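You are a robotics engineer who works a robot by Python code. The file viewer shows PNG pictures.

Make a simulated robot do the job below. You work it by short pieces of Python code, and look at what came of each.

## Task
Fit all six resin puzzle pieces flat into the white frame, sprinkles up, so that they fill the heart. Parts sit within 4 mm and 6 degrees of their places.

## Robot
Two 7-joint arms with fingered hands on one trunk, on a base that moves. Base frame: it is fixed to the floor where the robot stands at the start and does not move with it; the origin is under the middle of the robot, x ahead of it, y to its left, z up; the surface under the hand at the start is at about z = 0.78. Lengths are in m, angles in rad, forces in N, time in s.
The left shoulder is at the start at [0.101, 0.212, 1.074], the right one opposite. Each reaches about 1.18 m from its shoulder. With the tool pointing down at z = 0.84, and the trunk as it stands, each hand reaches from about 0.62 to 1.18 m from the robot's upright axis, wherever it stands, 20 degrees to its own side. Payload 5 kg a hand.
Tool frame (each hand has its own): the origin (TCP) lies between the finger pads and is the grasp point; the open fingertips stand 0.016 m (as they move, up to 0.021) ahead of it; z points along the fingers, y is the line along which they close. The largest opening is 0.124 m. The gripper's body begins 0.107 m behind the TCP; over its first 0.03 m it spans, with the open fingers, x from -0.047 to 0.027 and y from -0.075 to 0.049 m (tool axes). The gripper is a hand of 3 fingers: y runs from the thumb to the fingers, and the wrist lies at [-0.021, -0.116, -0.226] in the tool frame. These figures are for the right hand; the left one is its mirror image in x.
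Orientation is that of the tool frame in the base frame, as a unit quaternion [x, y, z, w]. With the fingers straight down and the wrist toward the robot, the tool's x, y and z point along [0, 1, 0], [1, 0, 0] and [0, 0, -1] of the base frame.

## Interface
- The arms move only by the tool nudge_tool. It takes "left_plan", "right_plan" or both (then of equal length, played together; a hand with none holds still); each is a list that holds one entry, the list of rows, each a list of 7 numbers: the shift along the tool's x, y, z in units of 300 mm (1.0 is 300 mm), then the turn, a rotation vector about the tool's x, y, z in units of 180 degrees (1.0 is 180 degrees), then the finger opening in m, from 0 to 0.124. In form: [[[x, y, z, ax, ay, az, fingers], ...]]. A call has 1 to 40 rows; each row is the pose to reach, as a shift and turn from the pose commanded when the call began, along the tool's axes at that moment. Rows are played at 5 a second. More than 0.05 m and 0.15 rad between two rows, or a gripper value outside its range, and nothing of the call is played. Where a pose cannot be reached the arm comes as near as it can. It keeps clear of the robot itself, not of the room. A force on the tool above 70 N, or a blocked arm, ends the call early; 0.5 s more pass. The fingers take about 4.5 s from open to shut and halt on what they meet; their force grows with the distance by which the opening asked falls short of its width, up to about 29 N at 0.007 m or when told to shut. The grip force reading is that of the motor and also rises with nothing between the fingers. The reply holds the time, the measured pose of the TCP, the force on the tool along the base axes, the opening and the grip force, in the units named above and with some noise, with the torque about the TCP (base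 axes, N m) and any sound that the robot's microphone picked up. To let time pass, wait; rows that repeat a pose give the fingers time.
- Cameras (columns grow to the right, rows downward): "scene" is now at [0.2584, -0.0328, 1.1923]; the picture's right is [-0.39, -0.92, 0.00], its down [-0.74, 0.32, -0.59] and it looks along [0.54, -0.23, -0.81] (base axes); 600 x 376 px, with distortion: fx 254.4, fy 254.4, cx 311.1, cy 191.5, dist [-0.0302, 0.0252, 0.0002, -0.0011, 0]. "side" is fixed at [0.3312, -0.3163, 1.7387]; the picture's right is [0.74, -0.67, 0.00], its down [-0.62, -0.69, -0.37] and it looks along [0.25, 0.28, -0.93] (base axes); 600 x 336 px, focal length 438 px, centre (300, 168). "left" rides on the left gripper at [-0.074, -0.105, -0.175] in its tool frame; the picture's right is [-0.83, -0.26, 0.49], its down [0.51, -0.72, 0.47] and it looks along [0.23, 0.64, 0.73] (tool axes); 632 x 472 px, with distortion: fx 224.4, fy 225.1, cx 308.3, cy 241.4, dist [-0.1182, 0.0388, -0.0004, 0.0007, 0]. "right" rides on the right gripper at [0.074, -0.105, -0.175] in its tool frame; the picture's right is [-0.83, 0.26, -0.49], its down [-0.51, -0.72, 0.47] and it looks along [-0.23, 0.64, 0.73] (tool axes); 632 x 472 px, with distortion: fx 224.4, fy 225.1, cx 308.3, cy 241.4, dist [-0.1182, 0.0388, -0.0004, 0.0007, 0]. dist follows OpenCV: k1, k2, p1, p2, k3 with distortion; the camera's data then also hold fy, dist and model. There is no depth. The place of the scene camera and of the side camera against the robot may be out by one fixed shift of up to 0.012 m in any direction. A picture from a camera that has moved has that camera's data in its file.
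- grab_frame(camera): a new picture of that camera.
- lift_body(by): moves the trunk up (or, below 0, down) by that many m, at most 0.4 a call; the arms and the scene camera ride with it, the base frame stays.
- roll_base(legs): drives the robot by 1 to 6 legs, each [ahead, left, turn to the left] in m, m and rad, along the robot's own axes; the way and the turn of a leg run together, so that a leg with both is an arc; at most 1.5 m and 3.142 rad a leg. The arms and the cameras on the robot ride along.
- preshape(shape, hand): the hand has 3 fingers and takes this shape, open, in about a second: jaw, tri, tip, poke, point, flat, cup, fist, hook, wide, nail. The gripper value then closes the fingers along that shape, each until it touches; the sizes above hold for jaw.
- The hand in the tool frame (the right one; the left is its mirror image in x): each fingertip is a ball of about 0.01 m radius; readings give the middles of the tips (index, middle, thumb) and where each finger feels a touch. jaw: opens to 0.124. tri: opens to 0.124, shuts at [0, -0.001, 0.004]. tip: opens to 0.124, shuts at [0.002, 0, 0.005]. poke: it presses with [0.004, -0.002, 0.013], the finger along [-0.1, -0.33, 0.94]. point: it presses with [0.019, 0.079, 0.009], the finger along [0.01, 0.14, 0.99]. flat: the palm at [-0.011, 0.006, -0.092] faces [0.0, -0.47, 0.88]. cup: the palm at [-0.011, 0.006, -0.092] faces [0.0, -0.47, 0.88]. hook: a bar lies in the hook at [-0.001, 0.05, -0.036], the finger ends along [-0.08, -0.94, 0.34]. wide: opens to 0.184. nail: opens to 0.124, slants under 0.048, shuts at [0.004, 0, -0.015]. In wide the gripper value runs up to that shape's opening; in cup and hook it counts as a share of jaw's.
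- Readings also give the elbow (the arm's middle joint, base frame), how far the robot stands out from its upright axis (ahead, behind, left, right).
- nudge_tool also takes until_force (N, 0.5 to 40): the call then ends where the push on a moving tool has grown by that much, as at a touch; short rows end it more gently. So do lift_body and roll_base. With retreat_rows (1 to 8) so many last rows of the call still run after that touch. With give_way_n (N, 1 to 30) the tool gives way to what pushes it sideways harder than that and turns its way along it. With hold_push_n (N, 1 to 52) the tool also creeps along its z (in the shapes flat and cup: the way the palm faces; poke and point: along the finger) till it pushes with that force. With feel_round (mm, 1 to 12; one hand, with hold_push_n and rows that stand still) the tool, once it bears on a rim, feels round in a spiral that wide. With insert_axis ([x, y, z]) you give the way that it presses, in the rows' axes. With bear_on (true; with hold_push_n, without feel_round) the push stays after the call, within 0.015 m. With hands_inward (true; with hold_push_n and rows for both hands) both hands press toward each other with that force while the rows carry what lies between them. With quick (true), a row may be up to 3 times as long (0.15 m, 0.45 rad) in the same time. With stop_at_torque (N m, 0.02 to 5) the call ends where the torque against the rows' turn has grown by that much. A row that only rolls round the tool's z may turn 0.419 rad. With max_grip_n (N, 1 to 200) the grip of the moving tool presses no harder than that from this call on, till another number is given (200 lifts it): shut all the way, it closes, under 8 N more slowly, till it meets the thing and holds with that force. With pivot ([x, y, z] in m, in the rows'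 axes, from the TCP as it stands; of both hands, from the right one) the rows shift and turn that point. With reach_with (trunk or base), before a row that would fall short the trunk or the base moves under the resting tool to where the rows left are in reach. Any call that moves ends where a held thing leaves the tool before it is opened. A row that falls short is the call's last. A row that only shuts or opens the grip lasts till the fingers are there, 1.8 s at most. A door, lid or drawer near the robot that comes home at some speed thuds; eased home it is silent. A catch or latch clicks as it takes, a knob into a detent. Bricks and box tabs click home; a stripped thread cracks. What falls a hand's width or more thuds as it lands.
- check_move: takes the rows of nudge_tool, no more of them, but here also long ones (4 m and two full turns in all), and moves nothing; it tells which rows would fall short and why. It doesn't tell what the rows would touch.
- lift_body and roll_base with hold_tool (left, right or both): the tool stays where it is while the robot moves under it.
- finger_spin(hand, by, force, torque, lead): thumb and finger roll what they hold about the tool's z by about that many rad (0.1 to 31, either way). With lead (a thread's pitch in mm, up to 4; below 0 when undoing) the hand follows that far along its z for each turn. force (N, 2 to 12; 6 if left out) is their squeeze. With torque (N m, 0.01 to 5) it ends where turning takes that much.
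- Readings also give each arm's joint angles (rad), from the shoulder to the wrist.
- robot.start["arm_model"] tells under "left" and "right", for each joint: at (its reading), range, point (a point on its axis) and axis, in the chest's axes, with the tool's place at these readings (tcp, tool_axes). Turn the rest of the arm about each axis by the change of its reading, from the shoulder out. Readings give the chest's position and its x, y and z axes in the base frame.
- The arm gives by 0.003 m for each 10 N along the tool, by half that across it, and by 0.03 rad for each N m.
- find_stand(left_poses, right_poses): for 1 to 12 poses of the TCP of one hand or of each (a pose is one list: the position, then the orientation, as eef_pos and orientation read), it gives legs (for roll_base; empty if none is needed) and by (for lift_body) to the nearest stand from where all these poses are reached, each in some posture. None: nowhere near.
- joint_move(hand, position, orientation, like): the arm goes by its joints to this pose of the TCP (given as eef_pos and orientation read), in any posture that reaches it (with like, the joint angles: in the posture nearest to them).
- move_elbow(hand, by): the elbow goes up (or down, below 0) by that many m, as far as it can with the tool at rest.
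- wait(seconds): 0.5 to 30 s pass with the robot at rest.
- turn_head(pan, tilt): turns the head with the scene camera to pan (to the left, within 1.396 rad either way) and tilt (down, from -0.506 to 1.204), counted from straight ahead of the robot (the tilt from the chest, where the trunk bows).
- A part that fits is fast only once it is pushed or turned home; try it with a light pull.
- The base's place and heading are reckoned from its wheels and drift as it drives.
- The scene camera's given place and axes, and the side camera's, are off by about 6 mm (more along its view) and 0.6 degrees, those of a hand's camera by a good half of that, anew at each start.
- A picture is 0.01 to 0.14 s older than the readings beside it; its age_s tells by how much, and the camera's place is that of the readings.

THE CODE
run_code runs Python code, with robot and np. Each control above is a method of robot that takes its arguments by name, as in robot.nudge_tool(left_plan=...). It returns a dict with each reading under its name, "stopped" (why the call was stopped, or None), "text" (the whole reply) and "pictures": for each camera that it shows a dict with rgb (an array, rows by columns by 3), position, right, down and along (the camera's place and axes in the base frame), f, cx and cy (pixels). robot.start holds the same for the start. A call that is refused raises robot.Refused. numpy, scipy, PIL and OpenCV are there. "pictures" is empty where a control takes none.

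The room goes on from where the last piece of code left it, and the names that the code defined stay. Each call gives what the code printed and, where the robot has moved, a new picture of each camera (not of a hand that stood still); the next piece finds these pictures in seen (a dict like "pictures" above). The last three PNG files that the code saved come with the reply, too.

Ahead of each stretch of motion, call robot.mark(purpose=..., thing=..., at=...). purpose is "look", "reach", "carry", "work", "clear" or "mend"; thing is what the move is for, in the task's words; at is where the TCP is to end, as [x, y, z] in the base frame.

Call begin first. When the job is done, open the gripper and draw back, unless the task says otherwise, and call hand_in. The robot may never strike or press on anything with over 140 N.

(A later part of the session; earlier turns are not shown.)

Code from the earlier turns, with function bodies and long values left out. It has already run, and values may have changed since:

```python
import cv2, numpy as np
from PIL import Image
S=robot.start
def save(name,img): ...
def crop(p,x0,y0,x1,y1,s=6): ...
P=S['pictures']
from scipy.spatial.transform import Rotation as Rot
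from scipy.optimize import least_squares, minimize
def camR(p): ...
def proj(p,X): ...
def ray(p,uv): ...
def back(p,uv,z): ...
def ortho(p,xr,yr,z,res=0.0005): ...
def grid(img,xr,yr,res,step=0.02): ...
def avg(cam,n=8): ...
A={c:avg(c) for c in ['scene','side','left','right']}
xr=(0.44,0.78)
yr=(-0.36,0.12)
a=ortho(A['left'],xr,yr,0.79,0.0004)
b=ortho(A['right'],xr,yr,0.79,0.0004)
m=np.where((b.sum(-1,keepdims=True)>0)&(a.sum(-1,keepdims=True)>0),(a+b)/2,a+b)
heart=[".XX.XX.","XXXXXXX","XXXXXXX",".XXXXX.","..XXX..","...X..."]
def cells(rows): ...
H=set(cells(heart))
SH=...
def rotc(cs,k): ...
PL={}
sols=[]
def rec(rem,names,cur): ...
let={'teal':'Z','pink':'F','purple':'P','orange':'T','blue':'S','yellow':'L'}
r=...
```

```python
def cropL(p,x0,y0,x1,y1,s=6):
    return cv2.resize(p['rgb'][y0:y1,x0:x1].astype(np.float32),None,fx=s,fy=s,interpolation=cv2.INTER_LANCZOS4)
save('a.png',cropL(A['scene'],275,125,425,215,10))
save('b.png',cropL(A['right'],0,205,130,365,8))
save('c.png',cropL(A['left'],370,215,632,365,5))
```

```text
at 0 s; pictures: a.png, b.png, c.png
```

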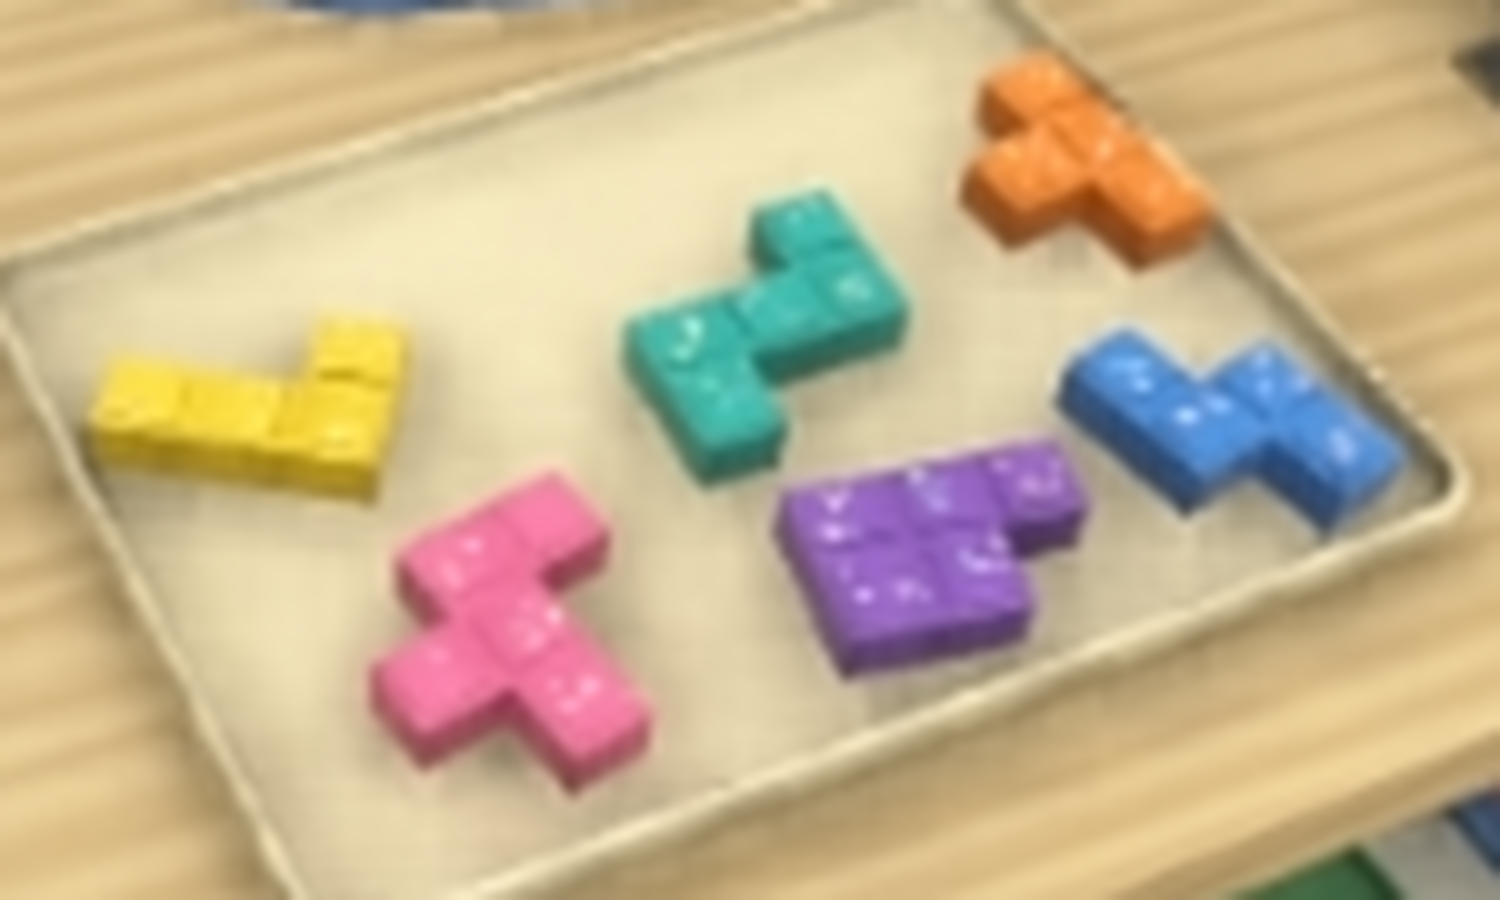

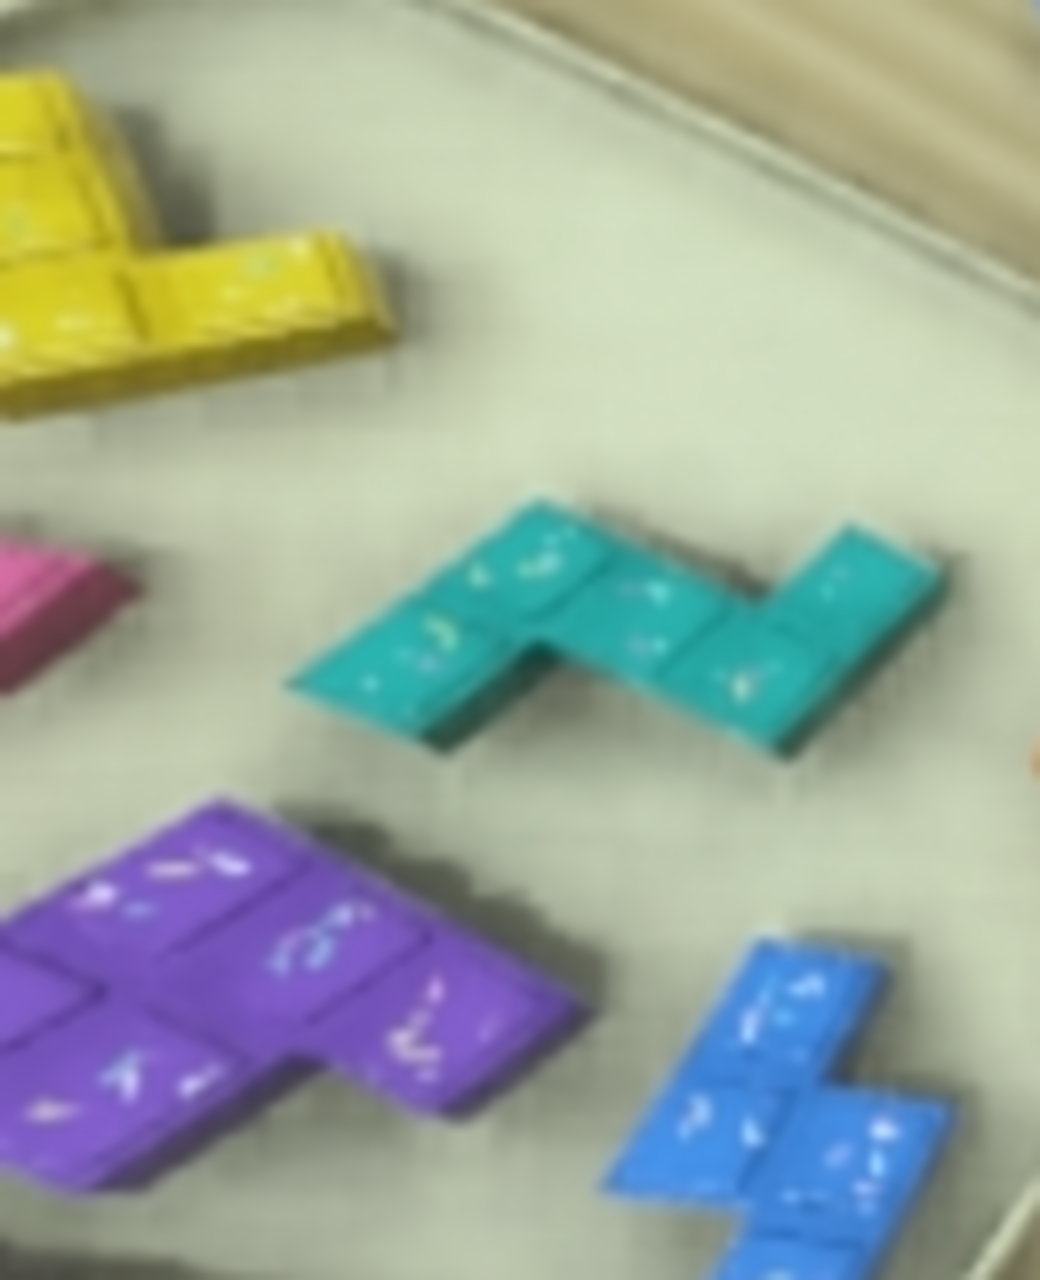

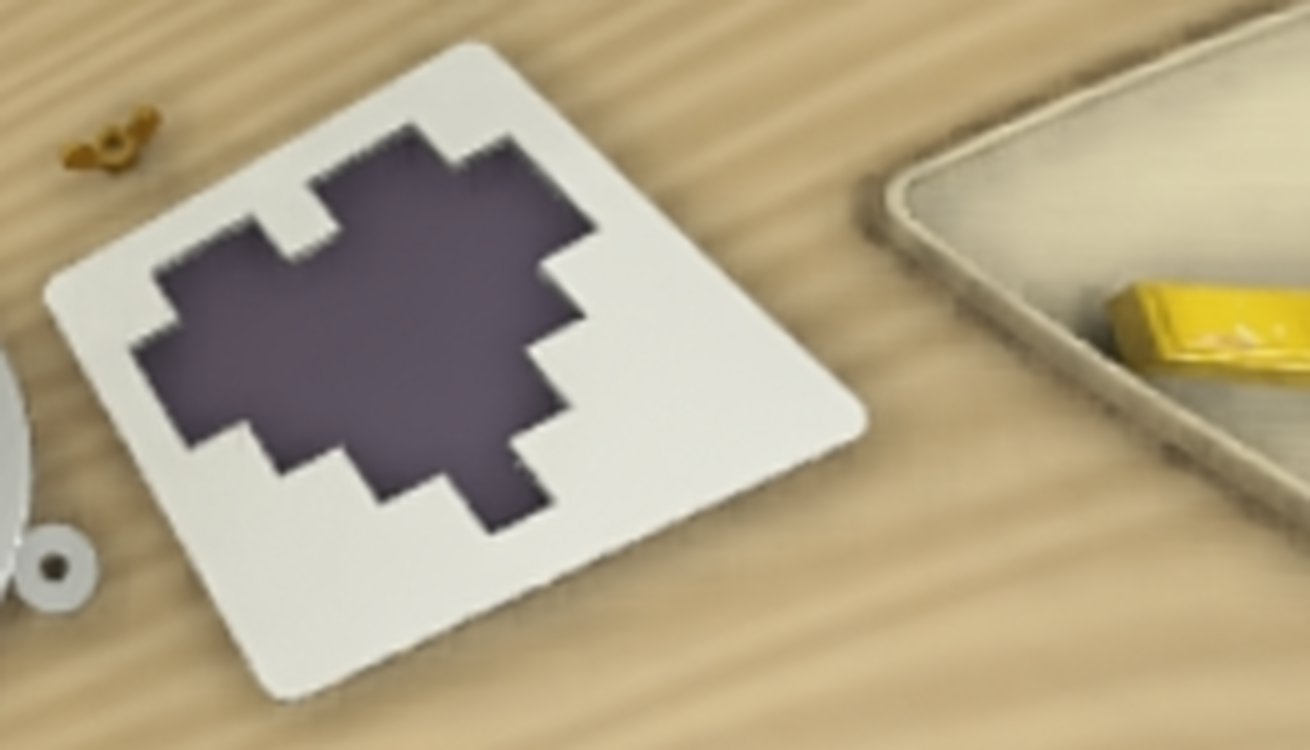

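```python
import time
from scipy.ndimage import map_coordinates, gaussian_filter1d
def outline(cs):
    # cells (r,c) -> local xy (x=-r, y=-c); CCW polygon in cell units + outward offset direction per vertex
    E={}
    s=set((-r,-c) for r,c in cs)
    for x,y in s:
        if (x,y-1) not in s: E[(x-.5,y-.5)]=(x+.5,y-.5)
        if (x+1,y) not in s: E[(x+.5,y-.5)]=(x+.5,y+.5)
        if (x,y+1) not in s: E[(x+.5,y+.5)]=(x-.5,y+.5)
        if (x-1,y) not in s: E[(x-.5,y+.5)]=(x-.5,y-.5)
    v=[min(E)]
    while E[v[-1]]!=v[0]: v.append(E[v[-1]])
    v=np.array(v); d1=v-np.roll(v,1,0); d2=np.roll(v,-1,0)-v
    k=np.abs(d1-d2).sum(1)>0
    n=np.stack([d1[:,1]+d2[:,1],-d1[:,0]-d2[:,0]],-1)
    return v[k],n[k]
SOL=sols[0]
# each piece is described in the frame's own axes, origin at its centroid; heart origin = cell (2.5,3)
CELL={n:sorted(pl[3]) for n,pl in SOL.items()}
CEN={n:np.mean([(-r,-c) for r,c in cs],0) for n,cs in CELL.items()}
ORG=np.array([-2.5,-3.0])
OUT={n:(outline(cs)[0]-CEN[n],outline(cs)[1]) for n,cs in CELL.items()}
OUT['frame']=(outline(H)[0]-ORG,outline(H)[1])
def Rz(a): return np.array([[np.cos(a),-np.sin(a),0],[np.sin(a),np.cos(a),0],[0,0,1]])
def corr(p,d):
    R=camR(p); q=dict(p)
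    q['position']=p['position']+R.T@d[:3]
    R2=Rot.from_rotvec(d[3:6]).as_matrix().T@R
    q['right'],q['down'],q['along']=R2
    return q
def inpoly(poly,pts):
    x,y=pts[...,0],pts[...,1]; ins=np.zeros(x.shape,bool)
    for (x1,y1),(x2,y2) in zip(poly,np.roll(poly,-1,0)):
        if y1!=y2: ins^=((y1>y)!=(y2>y))&(x<(x2-x1)*(y-y1)/(y2-y1)+x1)
    return ins
def samples(n,per=5,margin=0.15):
    # rows: ux,uy (cell units), ox,oy (outset dir), hfrac, tangent(3), kind
    v,o=OUT[n]; L=[]
    for i in range(len(v)):
        a,b=v[i],v[(i+1)%len(v)]; ln=np.abs(b-a).sum(); t=(b-a)/ln; nn=np.array([t[1],-t[0]])
        for s in np.linspace(margin,ln-margin,int(round(per*ln))):
            u=a+t*s
            L.append([*u,*nn,1,*t,0,0])
            L.append([*u,*nn,0,*t,0,1])
        for hf in (0.35,0.65): L.append([*a,*o[i],hf,0,0,1,2])
    return np.array(L)
SAMP={n:samples(n) for n in OUT}
def local(sm,c,off,h): return np.column_stack([sm[:,:2]*c+sm[:,2:4]*off,sm[:,4]*h])
def hits(poly,h,o,D):
    # does ray o+tD (local) hit the prism
    zs=np.linspace(0,h,16)
    t=(zs[None,:]-o[2])/D[:,2:3]
    pts=o[None,None,:2]+t[...,None]*D[:,None,:2]
    return inpoly(poly,pts).any(1)
def profile(img,uv,nr,ts):
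    q=uv[:,None,:]+ts[None,:,None]*nr[:,None,:]
    return cv2.remap(img.astype(np.float32),q[...,0].astype(np.float32),q[...,1].astype(np.float32),cv2.INTER_CUBIC)
def edge_pos(f,ts,rng):
    # f falls from inside(-) to outside(+)
    g=-gaussian_filter1d(f,0.35/(ts[1]-ts[0]),axis=1,order=1)/(ts[1]-ts[0])
    gm=np.where(np.abs(ts)[None]<=rng,g,-1e9); i=gm.argmax(1); t0=ts[i]; st=g[np.arange(len(g)),i]
    ok=np.abs(t0)<rng-0.15
    for it in range(3):
        w=np.clip(g-0.25*st[:,None],0,None)*(np.abs(ts[None]-t0[:,None])<1.6)
        t0=(w*ts).sum(1)/(w.sum(1)+1e-9)
    return t0,st,ok
def piece_edges(p,n,R,t,G,rng=2.5,bg=None):
    sm=SAMP[n]; X=local(sm,G['c'],-G['g'],G['h'])@R.T+t
    uv=proj(p,X); tg=proj(p,X+1e-4*sm[:,5:8]@R.T)-uv; tg/=np.linalg.norm(tg,axis=1,keepdims=True)
    nr=np.stack([tg[:,1],-tg[:,0]],-1)
    poly=OUT[n][0]*G['c']-OUT[n][1]*G['g']; o=R.T@(p['position']-t)
    hp=hits(poly,G['h'],o,ray(p,uv+0.05*nr)@R); hm=hits(poly,G['h'],o,ray(p,uv-0.05*nr)@R)
    nr=np.where(hp[:,None],-nr,nr)
    ok=(hp^hm)&~hits(poly,G['h'],o,ray(p,uv+2.5*nr)@R)&hits(poly,G['h'],o,ray(p,uv-2.0*nr)@R)&~hits(poly,G['h'],o,ray(p,uv+0.7*nr)@R)
    Hh,Ww=p['rgb'].shape[:2]
    ok&=(uv[:,0]>4)&(uv[:,0]<Ww-5)&(uv[:,1]>4)&(uv[:,1]<Hh-5)
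    if ok.sum()<3: return None
    sm,uv,nr=sm[ok],uv[ok],nr[ok]
    ts=np.arange(-rng-2.5,rng+2.51,0.1); pr=profile(p['rgb'],uv,nr,ts)
    ci=np.median(pr[:,np.abs(ts+2.5).argmin()],0); co=np.median(pr[:,np.abs(ts-3.5).argmin()],0) if bg is None else np.array(bg,float)
    co=co/np.linalg.norm(co); w=ci-(ci@co)*co; w=w/(w@w)
    t0,st,ok=edge_pos(pr@w,ts,rng); ok&=st>0.12
    return dict(sm=sm[ok],uv=(uv+t0[:,None]*nr)[ok],nr=nr[ok],st=st[ok])
def frame_edges(p,R,t,G,rng=2.5):
    sm=SAMP['frame']; sm=sm[sm[:,8]==0].copy(); sm[:,4]=0
    X=local(sm,G['c'],G['gf'],0)@R.T+t
    uv=proj(p,X); tg=proj(p,X+1e-4*sm[:,5:8]@R.T)-uv; tg/=np.linalg.norm(tg,axis=1,keepdims=True)
    nr=np.stack([tg[:,1],-tg[:,0]],-1); N=np.column_stack([sm[:,2:4],0*sm[:,0]])@R.T
    s=np.sign(((proj(p,X+1e-4*N)-uv)*nr).sum(1)); nr*=s[:,None]
    wall=-((proj(p,X-[0,0,0.008])-uv)*nr).sum(1)   # visible wall width in px
    Hh,Ww=p['rgb'].shape[:2]
    ok=(uv[:,0]>4)&(uv[:,0]<Ww-5)&(uv[:,1]>4)&(uv[:,1]<Hh-5)&(((X-p['position'])@camR(p)[2])>0.05)
    if ok.sum()<3: return None
    sm,uv,nr,wall=sm[ok],uv[ok],nr[ok],wall[ok]
    ts=np.arange(-rng-2.5,rng+2.51,0.1); pr=profile(p['rgb'],uv,nr,ts)
    t0,st,ok=edge_pos(-pr.mean(-1),ts,rng); ok&=st>15
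    uo=uv+(t0[:,None]+2)*nr; oc=profile(p['rgb'],uo,nr,np.array([0.]))[:,0]
    ok&=(oc.min(1)>140)&(oc.max(1)-oc.min(1)<45)
    return dict(sm=sm[ok],uv=(uv+t0[:,None]*nr)[ok],nr=nr[ok],st=st[ok],wall=wall[ok])
G=dict(c=0.02,g=0.0006,h=0.012,gf=0.0003,z0=0.783,zf=0.792)
HUE={'teal':(165,190),'pink':(320,350),'purple':(255,290),'orange':(15,32),'blue':(200,225),'yellow':(44,62)}
def cmask(img,n):
    hsv=cv2.cvtColor(np.clip(img,0,255).astype(np.float32)/255,cv2.COLOR_RGB2HSV)
    smin={'orange':0.62,'yellow':0.62}.get(n,0.38)
    return (hsv[...,0]>HUE[n][0])&(hsv[...,0]<HUE[n][1])&(hsv[...,1]>smin)&(hsv[...,2]>0.25)
def fit2d(p,n,x0,G,z,rngs=(4,2.5,2,1.5),**k):
    x=np.array(x0,float)
    for rng in rngs:
        R=Rz(x[2]); t=np.array([x[0],x[1],z])
        e=frame_edges(p,R,t,G,rng) if n=='frame' else piece_edges(p,n,R,t,G,rng,**k)
        if e is None or len(e['sm'])<6: return None,None,None
        Lc=local(e['sm'],G['c'],G['gf'] if n=='frame' else -G['g'],G['h'])
        f=lambda x:((proj(p,Lc@Rz(x[2]).T+[x[0],x[1],z])-e['uv'])*e['nr']).sum(1)
        s=least_squares(f,x,loss='soft_l1',f_scale=0.2,x_scale=[1e-3,1e-3,0.03]); x=s.x
    return x,e,np.sqrt(np.mean(s.fun**2))
xr=(0.44,0.66); yr=(-0.39,-0.10)
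o=ortho(A['side'],xr,yr,0.795,0.0005)
Y0={'teal':-90,'pink':-80,'purple':82,'orange':6,'blue':12,'yellow':-37}
POSE={}
for n in SH:
    m=cmask(o,n); k,lab,stt,cen=cv2.connectedComponentsWithStats(m.astype(np.uint8)); i=1+stt[1:,4].argmax()
    POSE[n]=np.array([xr[1]-cen[i,1]*0.0005,yr[1]-cen[i,0]*0.0005,np.radians(Y0[n])])
POSE['frame']=np.array([0.673,0.017,0.015])
OFF={'side':(0,0),'scene':(0.013,-0.001),'left':(0.009,-0.002),'right':(-0.003,0.004)}
FIT={}
for c in A:
    for n in POSE:
        if c=='left' and n!='frame': continue
        if c=='right' and n=='pink': continue
        x,e,rms=fit2d(A[c],n,POSE[n]+[*OFF[c],0],G,G['zf'] if n=='frame' else G['z0'])
        if x is not None:
            FIT[c,n]=(x,e); print(c,n,np.round(x[:2],4),round(np.degrees(x[2]),2),len(e['sm']),round(rms,2))
```

```text
scene teal [ 0.5805 -0.2652] -89.78 44 0.64
scene pink [ 0.5271 -0.1782] -79.03 52 0.21
scene purple [ 0.513  -0.2677] 80.54 42 0.64
scene orange [ 0.5979 -0.355 ] 6.1 44 0.2
scene blue [ 0.518  -0.3427] 12.81 49 0.48
scene yellow [ 0.5992 -0.1562] -34.36 53 0.18
scene frame [0.6878 0.0204] 1.15 140 0.28
side teal [ 0.5671 -0.2605] -91.04 62 0.53
side pink [ 0.5145 -0.1748] -79.11 66 0.21
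side purple [ 0.5005 -0.2611] 80.94 54 0.29
side orange [ 0.5844 -0.3503] 7.1 53 0.22
side blue [ 0.5051 -0.3361] 12.52 54 0.29
side yellow [ 0.5857 -0.1547] -34.94 54 0.39
side frame [0.6726 0.0171] 0.94 140 0.4
left frame [0.682  0.0158] 0.8 140 0.22
right teal [ 0.5634 -0.2555] -91.55 45 0.37
right purple [ 0.4975 -0.2552] 80.68 26 0.42
right orange [ 0.5816 -0.3439] 6.72 53 0.4
right blue [ 0.5016 -0.3296] 12.4 52 0.68
right yellow [ 0.5813 -0.1499] -32.39 28 0.32
right frame [0.6693 0.0179] 0.19 27 0.18
at 0 s; pictures: none, as the robot has not moved
```

```python
CAMS=['scene','side','left','right']
DC={c:np.zeros(6) for c in CAMS}
SIG={'scene':[.006,.006,.008,.008,.008,.008],'side':[.006,.006,.008,.008,.008,.008],'left':[.0025,.0025,.0035,.0045,.0045,.0045],'right':[.0025,.0025,.0035,.0045,.0045,.0045]}
NAMES=list(POSE); GK=['c','g','h','gf','z0','zf']
obs={k:v[1] for k,v in FIT.items()}
def unpack(x):
    dc={c:x[6*i:6*i+6] for i,c in enumerate(CAMS)}
    po={n:x[24+3*i:27+3*i] for i,n in enumerate(NAMES)}
    g=dict(zip(GK,x[45:51])); return dc,po,g
def resid(x,det=False):
    dc,po,g=unpack(x); out={}
    pc={c:corr(A[c],dc[c]) for c in CAMS}
    for (c,n),e in obs.items():
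        X=local(e['sm'],g['c'],g['gf'] if n=='frame' else -g['g'],g['h'])@Rz(po[n][2]).T+[*po[n][:2],g['zf'] if n=='frame' else g['z0']]
        r=((proj(pc[c],X)-e['uv'])*e['nr']).sum(1)
        if n=='frame': r=r[(e['wall']<0.3)]
        out[c,n]=r
    if det: return out
    r=np.concatenate(list(out.values())); r=np.sign(r)*np.sqrt(np.log1p((r/0.25)**2))*0.25/0.3
    return np.concatenate([r]+[dc[c]/SIG[c] for c in CAMS])
x=np.concatenate([DC[c] for c in CAMS]+[POSE[n] for n in NAMES]+[[G[k] for k in GK]])
for it in range(3):
    s=least_squares(resid,x,x_scale='jac'); x=s.x; DC,POSE,G=unpack(x)
    if it<2:
      for (c,n) in obs:
        p=corr(A[c],DC[c]); R=Rz(POSE[n][2])
        obs[c,n]=frame_edges(p,R,np.array([*POSE[n][:2],G['zf']]),G,1.5) if n=='frame' else piece_edges(p,n,R,np.array([*POSE[n][:2],G['z0']]),G,1.5)
sd=np.sqrt(np.diag(np.linalg.inv(s.jac.T@s.jac)))
np.set_printoptions(precision=4,suppress=True,linewidth=160)
print({k:round(v*1000,2) for k,v in G.items()},sd[45:]*1000)
for c in CAMS: print(c,DC[c])
for i,n in enumerate(NAMES): print(n,POSE[n][:2],np.degrees(POSE[n][2]),sd[24+3*i:27+3*i])
for k,r in resid(x,True).items(): print(k,len(r),round(np.median(r),2),round(r.std(),2))
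def draw(p,items,box,s=8,pts=None):
    x0,y0,x1,y1=box; im=np.ascontiguousarray(np.clip(cropL(p,x0,y0,x1,y1,s),0,255).astype(np.uint8))
    T=lambda uv:np.round(((uv-[x0,y0]+0.5)*s-0.5)*16).astype(np.int32)
    for X,col in items: cv2.polylines(im,[T(proj(p,X))],True,col,1,cv2.LINE_AA,4)
    if pts is not None:
        for q in T(pts): cv2.circle(im,tuple(int(a) for a in q),28,(0,0,0),-1,cv2.LINE_AA,4)
    return im
def wire(n,R,t,G):
    v,o=OUT[n]
    if n=='frame':
        q=v*G['c']+o*G['gf']; return [(np.column_stack([q,0*q[:,0]])@R.T+t,(255,0,0))]
    q=v*G['c']-o*G['g']
    return [(np.column_stack([q,0*q[:,0]+G['h']])@R.T+t,(255,255,255)),(np.column_stack([q,0*q[:,0]])@R.T+t,(0,0,0))]
def wires(names): return sum([wire(n,Rz(POSE[n][2]),np.array([*POSE[n][:2],G['zf'] if n=='frame' else G['z0']]),G) for n in names],[])
save('a.png',draw(corr(A['scene'],DC['scene']),wires(NAMES),(160,120,425,215),6))
```

```text
{'c': np.float64(19.68), 'g': np.float64(1.1), 'h': np.float64(12.58), 'gf': np.float64(-0.21), 'z0': np.float64(792.74), 'zf': np.float64(800.62)} [0.137  0.0552 0.2533 0.168  3.7822 3.771 ]
scene [-0.0058  0.0078  0.0065  0.011   0.0094  0.0056]
side [-0.0023 -0.0051  0.01    0.0007  0.0037  0.0018]
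left [ 0.0018  0.0024 -0.0011 -0.0036  0.0017 -0.0001]
right [ 0.0039 -0.0023 -0.0012  0.01   -0.0007  0.0066]
teal [ 0.5683 -0.2556] -91.31052486121611 [0.0023 0.0019 0.0046]
pink [ 0.5179 -0.1715] -79.41860703737659 [0.0022 0.0019 0.005 ]
purple [ 0.5038 -0.256 ] 80.87522856178941 [0.0022 0.0019 0.0044]
orange [ 0.5861 -0.3436] 6.448215021966301 [0.0023 0.0021 0.0048]
blue [ 0.5079 -0.3295] 12.481505525792356 [0.0022 0.0021 0.0048]
yellow [ 0.5877 -0.1517] -34.34418344560681 [0.0023 0.0019 0.0062]
frame [0.6746 0.0173] 0.8340379783043916 [0.0027 0.0023 0.003 ]
('scene', 'teal') 42 0.27 0.61
('scene', 'pink') 52 -0.04 0.17
('scene', 'purple') 39 0.31 0.61
('scene', 'orange') 44 -0.05 0.22
('scene', 'blue') 50 0.06 0.46
('scene', 'yellow') 53 -0.07 0.12
('scene', 'frame') 70 -0.0 0.1
('side', 'teal') 64 0.24 0.29
('side', 'pink') 66 -0.03 0.14
('side', 'purple') 54 0.01 0.16
('side', 'orange') 52 -0.23 0.24
('side', 'blue') 54 -0.15 0.28
('side', 'yellow') 53 0.11 0.24
('side', 'frame') 70 0.01 0.05
('left', 'frame') 70 0.01 0.08
('right', 'teal') 46 0.02 0.21
('right', 'purple') 23 -0.0 0.35
('right', 'orange') 53 0.03 0.18
('right', 'blue') 48 0.02 0.57
('right', 'yellow') 22 -0.36 0.3
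('right', 'frame') 14 -0.02 0.15
at 0 s; pictures: a.png
```

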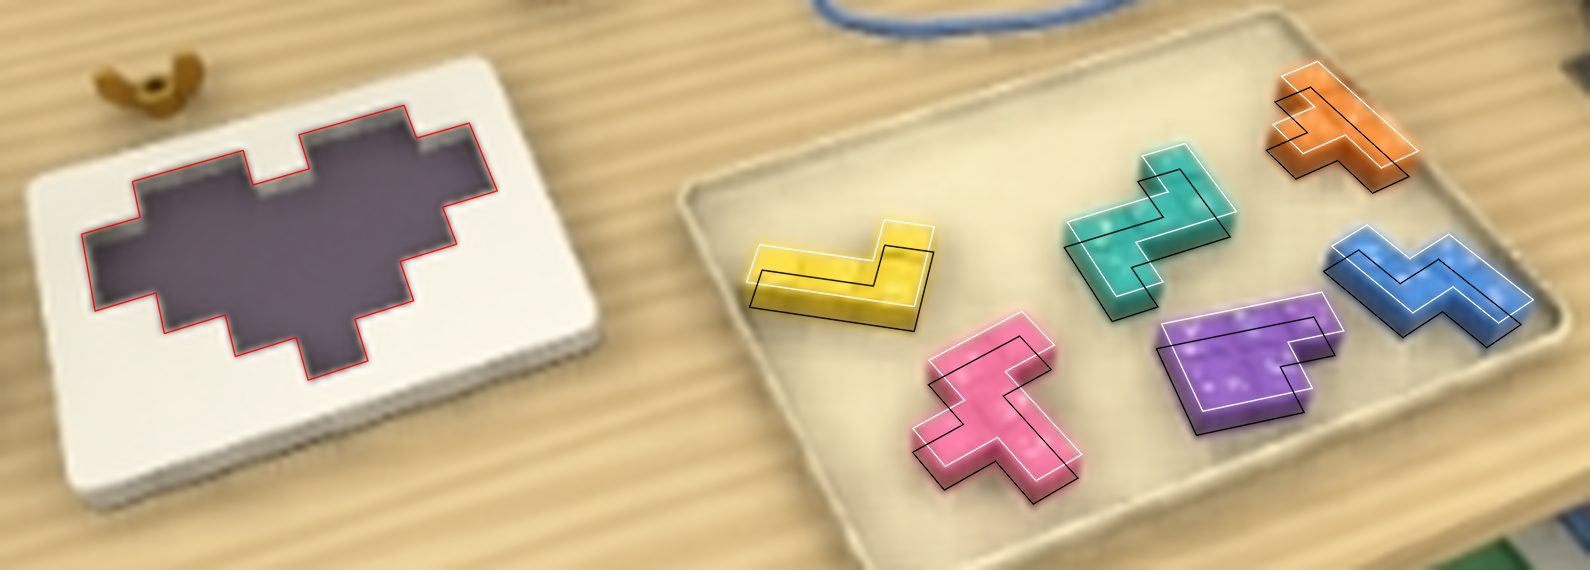

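```python
def Rtool(psi): # fingers down, tool y along heading psi
    return Rz(psi)@np.array([[0,1,0],[1,0,0],[0,0,-1.]])
def quat(R): return Rot.from_matrix(R).as_quat()
def rel(p0,R0,p,R,w):
    return [*(R0.T@(np.array(p)-p0)/0.3),*(Rot.from_matrix(R0.T@R).as_rotvec()/np.pi),w]
p0=np.array(S['right_eef_pos']); R0=Rot.from_quat(S['right_orientation']).as_matrix()
print(S['right_eef_pos'],S['right_orientation'],S['right_joint angles'])
for nm,pos in [('T',(0.586,-0.349)),('L',(0.58,-0.155)),('F',(0.52,-0.17)),('P',(0.49,-0.25)),('frame',(0.675,0.02))]:
    for psi in (-80,-35,0,90,130):
        r=robot.check_move(right_plan=[[list(map(float,rel(p0,R0,[*pos,0.81],Rtool(np.radians(psi)),0.06)))]])
        print(nm,psi,r['text'][:330].replace('\n',' | '))
AC={c:corr(A[c],DC[c]) for c in CAMS}
xr=(0.44,0.68); yr=(-0.40,-0.09)
save('a.png',np.hstack([grid(ortho(AC[c],xr,yr,0.803,0.0004),xr,yr,0.0004) for c in ('scene','side')]))
save('b.png',grid(ortho(AC['right'],xr,yr,0.803,0.0003),xr,yr,0.0003))
xr=(0.38,0.82); yr=(-0.80,-0.36)
save('c.png',np.hstack([grid(ortho(AC[c],xr,yr,0.90,0.0007),xr,yr,0.0007,0.04) for c in ('scene','right')]))
```

```text
[0.609, -0.5026, 1.0214] [0.707, 0.707, -0.001, 0.001] [0.588, 1.492, 0.517, 2.075, 1.428, -1.438, 0.468]
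T -80 every row is in reach | right fingertips at the last pose, as now bent (base frame): [[0.608, -0.417, 0.806], [0.584, -0.423, 0.805], [0.574, -0.278, 0.809]]
T -35 every row is in reach | right fingertips at the last pose, as now bent (base frame): [[0.65, -0.382, 0.806], [0.637, -0.403, 0.805], [0.528, -0.308, 0.808]]
T 0 every row is in reach | right fingertips at the last pose, as now bent (base frame): [[0.658, -0.34, 0.806], [0.659, -0.365, 0.805], [0.515, -0.349, 0.808]]
T 90 every row is in reach | right fingertips at the last pose, as now bent (base frame): [[0.578, -0.278, 0.807], [0.603, -0.277, 0.806], [0.587, -0.421, 0.808]]
T 130 every row is in reach | right fingertips at the last pose, as now bent (base frame): [[0.534, -0.3, 0.806], [0.553, -0.283, 0.806], [0.633, -0.404, 0.808]]
L -80 every row is in reach | right fingertips at the last pose, as now bent (base frame): [[0.602, -0.223, 0.807], [0.578, -0.229, 0.806], [0.568, -0.084, 0.809]]
L -35 every row is in reach | right fingertips at the last pose, as now bent (base frame): [[0.644, -0.188, 0.807], [0.631, -0.209, 0.806], [0.522, -0.114, 0.809]]
L 0 every row is in reach | right fingertips at the last pose, as now bent (base frame): [[0.652, -0.146, 0.807], [0.653, -0.171, 0.806], [0.509, -0.155, 0.809]]
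L 90 every row is in reach | right fingertips at the last pose, as now bent (base frame): [[0.572, -0.084, 0.807], [0.597, -0.083, 0.806], [0.581, -0.227, 0.809]]
L 130 every row is in reach | right fingertips at the last pose, as now bent (base frame): [[0.528, -0.106, 0.807], [0.547, -0.089, 0.806], [0.627, -0.21, 0.809]]
F -80 right hand would fall short: row 1 (row 1: joint 2, 7 at its end (1 is at the shoulder); short by 0.011 m and 0.035 rad; another posture of the arm reaches the last pose; with reach_with the robot looks for a place from which the rows are in reach) | right fingertips at the last pose, as now bent (base frame): [[0.542, -0.238, 0.8
F -35 right hand would fall short: row 1 (row 1: joint 4 at its end (1 is at the shoulder); short by 0.169 m and 0.262 rad; the last pose is in reach with the trunk moved by 0.1 m; with reach_with the robot looks for a place from which the rows are in reach) | right fingertips at the last pose, as now bent (base frame): [[0.584, -0.203,
F 0 right hand would fall short: row 1 (row 1: joint 4 at its end (1 is at the shoulder); short by 0.147 m and 0.0 rad; the last pose is in reach with the trunk moved by 0.15 m; with reach_with the robot looks for a place from which the rows are in reach) | right fingertips at the last pose, as now bent (base frame): [[0.592, -0.161, 
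F 90 every row is in reach | right fingertips at the last pose, as now bent (base frame): [[0.512, -0.099, 0.807], [0.537, -0.098, 0.806], [0.521, -0.242, 0.809]]
F 130 every row is in reach | right fingertips at the last pose, as now bent (base frame): [[0.468, -0.121, 0.807], [0.487, -0.104, 0.806], [0.567, -0.225, 0.809]]
P -80 right hand would fall short: row 1 (row 1: joint 4 at its end (1 is at the shoulder); short by 0.141 m and 0.559 rad; another posture of the arm reaches the last pose; with reach_with the robot looks for a place from which the rows are in reach) | right fingertips at the last pose, as now bent (base frame): [[0.512, -0.318, 0.806]
P -35 right hand would fall short: row 1 (row 1: joint 4 at its end (1 is at the shoulder); short by 0.152 m and 0.262 rad; the last pose is in reach with the trunk moved by 0.15 m; with reach_with the robot looks for a place from which the rows are in reach) | right fingertips at the last pose, as now bent (base frame): [[0.554, -0.283
P 0 right hand would fall short: row 1 (row 1: joint 4 at its end (1 is at the shoulder); short by 0.128 m and 0.0 rad; the last pose is in reach with the trunk moved by 0.15 m; with reach_with the robot looks for a place from which the rows are in reach) | right fingertips at the last pose, as now bent (base frame): [[0.562, -0.241, 
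P 90 every row is in reach | right fingertips at the last pose, as now bent (base frame): [[0.482, -0.179, 0.807], [0.507, -0.178, 0.806], [0.491, -0.322, 0.808]]
P 130 every row is in reach | right fingertips at the last pose, as now bent (base frame): [[0.438, -0.201, 0.807], [0.457, -0.184, 0.806], [0.537, -0.305, 0.808]]
frame -80 right hand would fall short: row 1 (row 1: joint 2, 6 at its end (1 is at the shoulder); short by 0.129 m and 0.314 rad; the last pose is in reach with the trunk moved by 0.05 m; with reach_with the robot looks for a place from which the rows are in reach) | right fingertips at the last pose, as now bent (base frame): [[0.697, -0.
frame -35 right hand would fall short: row 1 (row 1: joint 2 at its end (1 is at the shoulder); short by 0.068 m and 0.07 rad; another posture of the arm reaches the last pose; with reach_with the robot looks for a place from which the rows are in reach) | right fingertips at the last pose, as now bent (base frame): [[0.739, -0.013, 0.807],
frame 0 every row is in reach | right fingertips at the last pose, as now bent (base frame): [[0.747, 0.029, 0.807], [0.748, 0.004, 0.806], [0.604, 0.02, 0.809]]
frame 90 every row is in reach | right fingertips at the last pose, as now bent (base frame): [[0.667, 0.091, 0.808], [0.692, 0.092, 0.807], [0.676, -0.052, 0.809]]
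frame 130 every row is in reach | right fingertips at the last pose, as now bent (base frame): [[0.623, 0.069, 0.808], [0.642, 0.086, 0.807], [0.722, -0.035, 0.809]]
at 0 s; pictures: scene, side, a.png, b.png, c.png
```

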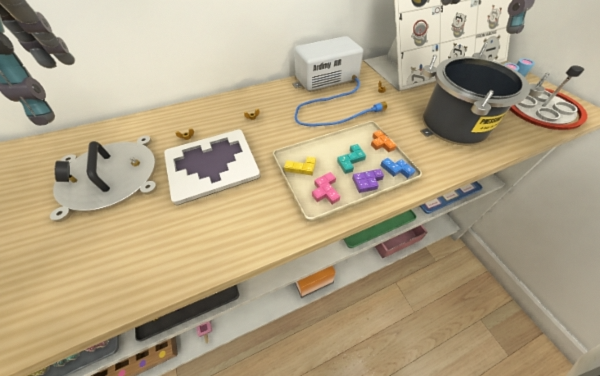

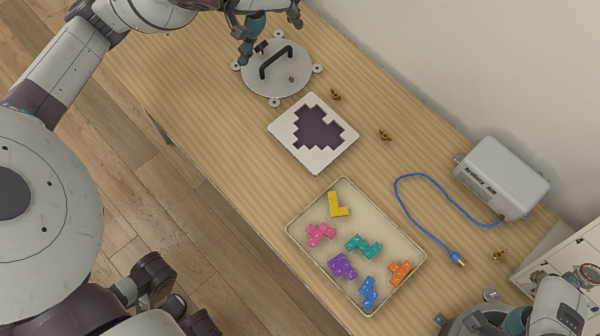

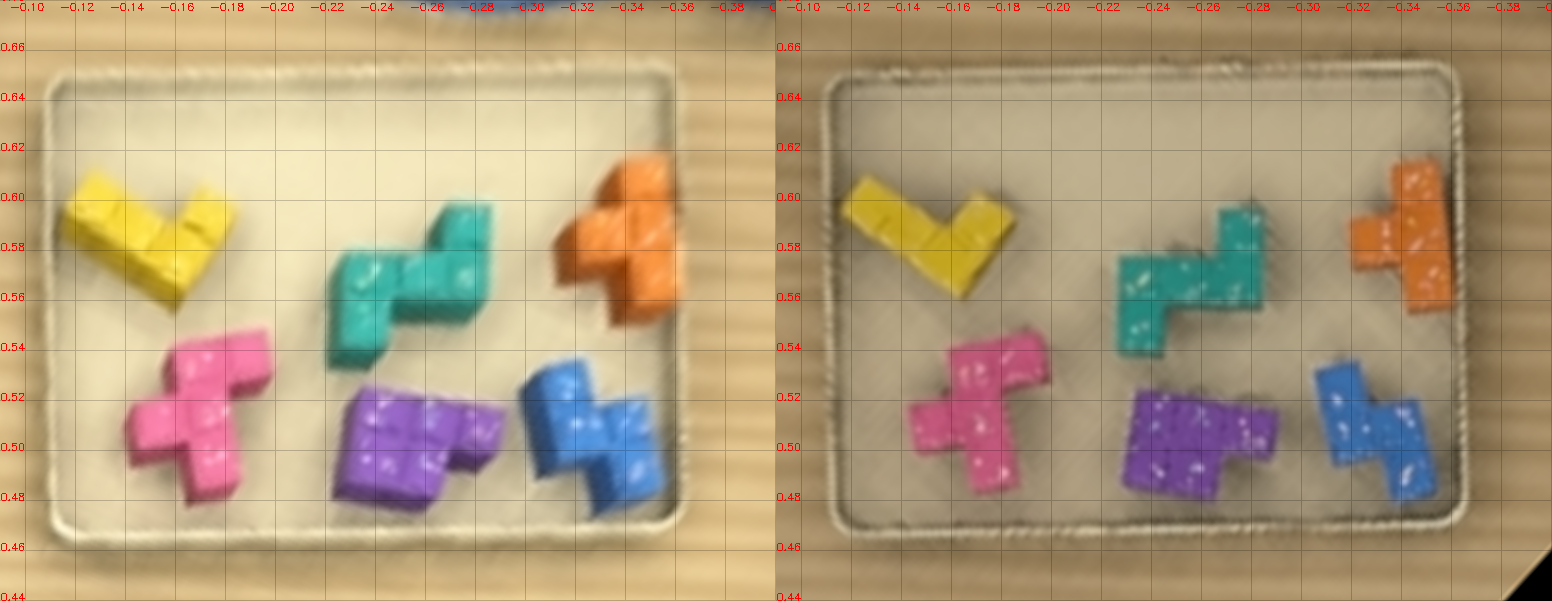

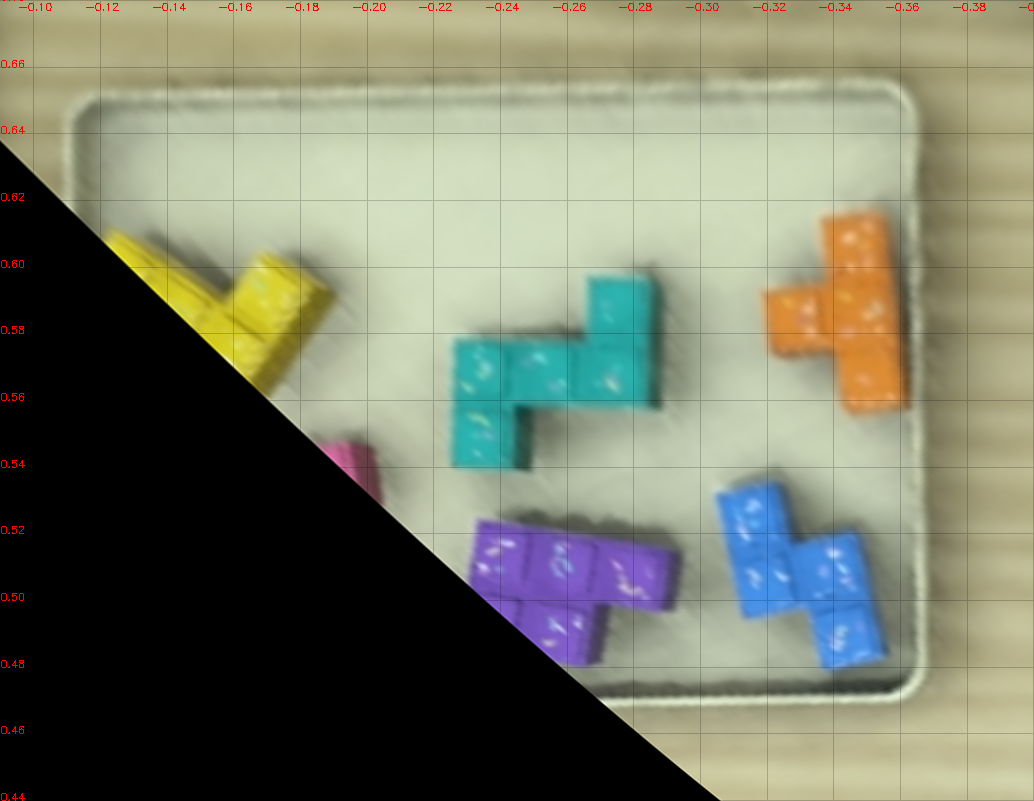

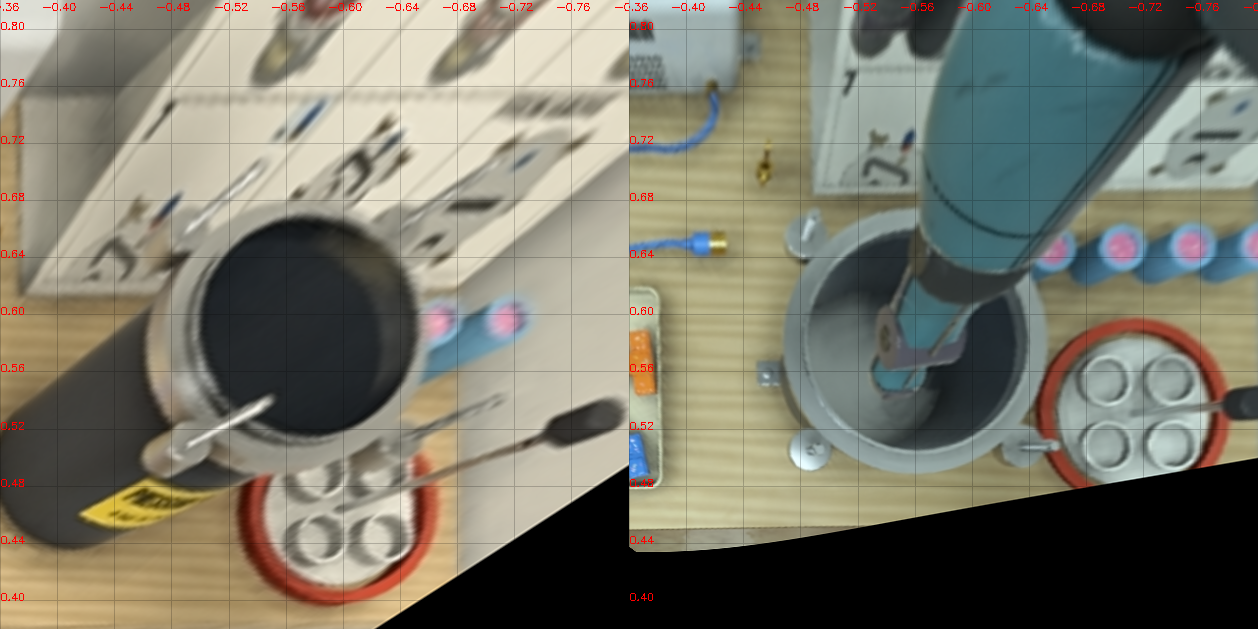

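```python
AM=S['arm_model']
def fk(side,q,cp,cR):
    m=AM[side]; R=np.eye(3); t=np.zeros(3); pts=[]
    for i in range(7):
        pt=np.array(m['point'][i]); ax=np.array(m['axis'][i]); ax=ax/np.linalg.norm(ax)
        pts.append(R@pt+t)
        Ri=Rot.from_rotvec(ax*(q[i]-m['at'][i])).as_matrix()
        t=R@(pt-Ri@pt)+t; R=R@Ri
    u,_,vt=np.linalg.svd(np.array(m['tool_axes']).T)
    return cp+cR@(R@np.array(m['tcp'])+t), cR@R@(u@vt), cp+np.array(pts)@cR.T
cp=np.array(S['chest position']); cR=np.array(S['chest axes']).T
print(fk('right',S['right_joint angles'],cp,cR))
def ik(side,p,R,cp,cR,q0):
    rg=np.array(AM[side]['range']); mid=rg.mean(1); hw=(rg[:,1]-rg[:,0])/2
    def f(q):
        a,b,_=fk(side,q,cp,cR); return np.concatenate([(a-p)*300,Rot.from_matrix(b@R.T).as_rotvec()*100,((q-mid)/hw)**3])
    s=least_squares(f,np.clip(q0,rg[:,0]+1e-3,rg[:,1]-1e-3),bounds=(rg[:,0],rg[:,1]),max_nfev=80); q=s.x
    return q,np.abs(s.fun[:6]).max(),np.min(hw-np.abs(q-mid))
tests=[('T',0.586,-0.349,6),('L',0.58,-0.155,-35),('F',0.52,-0.15,11),('P',0.49,-0.25,81),('S',0.525,-0.315,102),('fr0',0.70,0.077,0),('fr90',0.645,0.017,90)]
for dx,dy in [(-0.10,0),(-0.15,0),(-0.2,0),(-0.15,0.1),(-0.15,0.15)]:
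    print(dx,dy)
    for nm,x_,y_,ps in tests:
        for z in (0.81,0.88):
            q,e,m=ik('right',np.array([x_,y_,z]),Rtool(np.radians(ps)),cp+[dx,dy,0],cR,S['right_joint angles'])
            if z>0.85: print('  ',nm,np.round(q,2),round(e,3),round(m,2),fk('right',q,cp+[dx,dy,0],cR)[2][3])
print(robot.find_stand(right_poses=[[x_,y_,z,*map(float,quat(Rtool(np.radians(ps))))] for nm,x_,y_,ps in tests for z in (0.86,)])['text'])
```

```text
(array([ 0.6101, -0.5026,  1.0215]), array([[-0.0007,  1.    ,  0.0017],
       [ 1.    ,  0.0007,  0.0003],
       [ 0.0003,  0.0017, -1.    ]]), array([[ 0.1017, -0.1277,  1.0741],
       [ 0.1017, -0.2114,  1.0741],
       [ 0.1011, -0.3545,  1.0628],
       [ 0.1319, -0.6898,  1.0525],
       [ 0.2582, -0.6585,  1.1183],
       [ 0.4939, -0.5241,  1.2468],
       [ 0.5271, -0.5241,  1.2029]]))
-0.1 0
   T [-0.05  1.9   0.64  2.15  1.24 -0.89  0.88] 0.003 0.36 [ 0.136  -0.6572  1.1902]
   L [-0.44  2.41  1.08  2.2   1.2  -1.53  2.06] 0.009 0.16 [ 0.3416 -0.5081  1.2374]
   F [-0.33  2.17  0.98  2.38  1.09 -1.06  1.35] 0.01 0.13 [ 0.2549 -0.5911  1.2223]
   P [-0.31  1.9   0.92  2.11  2.16 -0.93 -0.8 ] 0.001 0.4 [ 0.1608 -0.6555  1.1618]
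   S [-0.41  1.95  1.    1.86  2.36 -1.23 -1.33] 0.004 0.51 [ 0.1896 -0.6447  1.159 ]
   fr0 [-0.89  2.57  1.57  1.91  0.97 -1.32  1.4 ] 14.936 0.0 [ 0.4222 -0.4419  1.0917]
   fr90 [-0.74  2.53  1.37  1.66  2.12 -0.93 -0.7 ] 0.01 0.03 [ 0.4079 -0.4565  1.1463]
-0.15 0
   T [-0.18  1.98  0.74  2.02  1.29 -0.85  0.85] 0.002 0.49 [ 0.1256 -0.6408  1.1992]
   L [-0.48  2.43  1.11  2.07  1.18 -1.5   1.97] 0.01 0.13 [ 0.3053 -0.4984  1.2251]
   F [-0.38  2.2   1.02  2.26  1.11 -1.02  1.28] 0.005 0.26 [ 0.2244 -0.5793  1.2174]
   P [-0.41  1.97  1.01  1.98  2.2  -0.94 -0.85] 0.002 0.53 [ 0.1482 -0.6395  1.1654]
   S [-0.5   2.03  1.07  1.72  2.38 -1.26 -1.37] 0.005 0.48 [ 0.179  -0.6254  1.1588]
   fr0 [-0.9   2.57  1.57  1.82  0.97 -1.25  1.33] 17.81 0.0 [ 0.3723 -0.4419  1.0883]
   fr90 [-0.88  2.57  1.57  1.52  2.02 -1.07 -0.73] 1.34 0.0 [ 0.3721 -0.4419  1.0929]
-0.2 0
   T [-0.29  2.06  0.82  1.89  1.34 -0.82  0.79] 0.001 0.51 [ 0.1135 -0.6226  1.2018]
   L [-0.53  2.46  1.14  1.94  1.17 -1.48  1.89] 0.01 0.1 [ 0.2705 -0.4856  1.212 ]
   F [-0.44  2.25  1.05  2.13  1.15 -0.99  1.2 ] 0.004 0.32 [ 0.195  -0.5655  1.2114]
   P [-0.49  2.05  1.08  1.85  2.24 -0.97 -0.91] 0.003 0.52 [ 0.1343 -0.6213  1.1641]
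   S [-0.58  2.12  1.14  1.57  2.39 -1.3  -1.41] 0.006 0.45 [ 0.1675 -0.6027  1.1543]
   fr0 [-0.9   2.57  1.57  1.73  0.97 -1.17  1.27] 21.157 0.0 [ 0.3224 -0.4419  1.0849]
   fr90 [-0.89  2.57  1.57  1.44  2.04 -1.05 -0.81] 5.96 0.0 [ 0.3223 -0.4419  1.0894]
-0.15 0.1
   T [-0.05  1.86  0.61  1.92  1.42 -0.82  0.56] 0.001 0.6 [ 0.0751 -0.5637  1.1763]
   L [-0.37  2.26  0.95  2.1   1.15 -1.39  1.85] 0.005 0.3 [ 0.2399 -0.4612  1.2316]
   F [-0.21  2.02  0.81  2.24  1.18 -0.92  1.05] 0.004 0.27 [ 0.1426 -0.5304  1.2093]
   P [-0.32  1.86  0.92  1.88  2.26 -1.08 -1.05] 0.003 0.61 [ 0.0973 -0.5625  1.1488]
   S [-0.44  1.96  0.99  1.6   2.4  -1.38 -1.53] 0.005 0.46 [ 0.1459 -0.5427  1.1545]
   fr0 [-0.88  2.57  1.57  1.74  1.01 -1.33  1.23] 1.325 0.0 [ 0.372  -0.3419  1.096 ]
   fr90 [-0.74  2.45  1.34  1.52  2.23 -1.04 -0.93] 0.009 0.12 [ 0.3355 -0.3914  1.1414]
-0.15 0.15
   T [-0.    1.81  0.57  1.85  1.49 -0.82  0.41] 0.001 0.67 [ 0.0562 -0.5213  1.1623]
   L [-0.3   2.18  0.87  2.09  1.13 -1.34  1.77] 0.004 0.38 [ 0.2061 -0.4368  1.2308]
   F [-0.11  1.94  0.7   2.21  1.23 -0.88  0.91] 0.004 0.3 [ 0.1039 -0.4993  1.1978]
   P [-0.28  1.81  0.88  1.82  2.28 -1.15 -1.13] 0.003 0.59 [ 0.0782 -0.5194  1.141 ]
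   S [-0.42  1.94  0.96  1.52  2.4  -1.45 -1.61] 0.005 0.46 [ 0.1356 -0.4976  1.1526]
   fr0 [-0.64  2.52  1.26  1.75  1.15 -1.13  1.28] 0.011 0.04 [ 0.3475 -0.3118  1.1783]
   fr90 [-0.72  2.38  1.31  1.52  2.27 -1.07 -1.  ] 0.008 0.19 [ 0.3154 -0.3667  1.1435]
legs: [[-0.075, 0.0, 0.0]]
by: 0.0
at 0 s; pictures: scene, side
```

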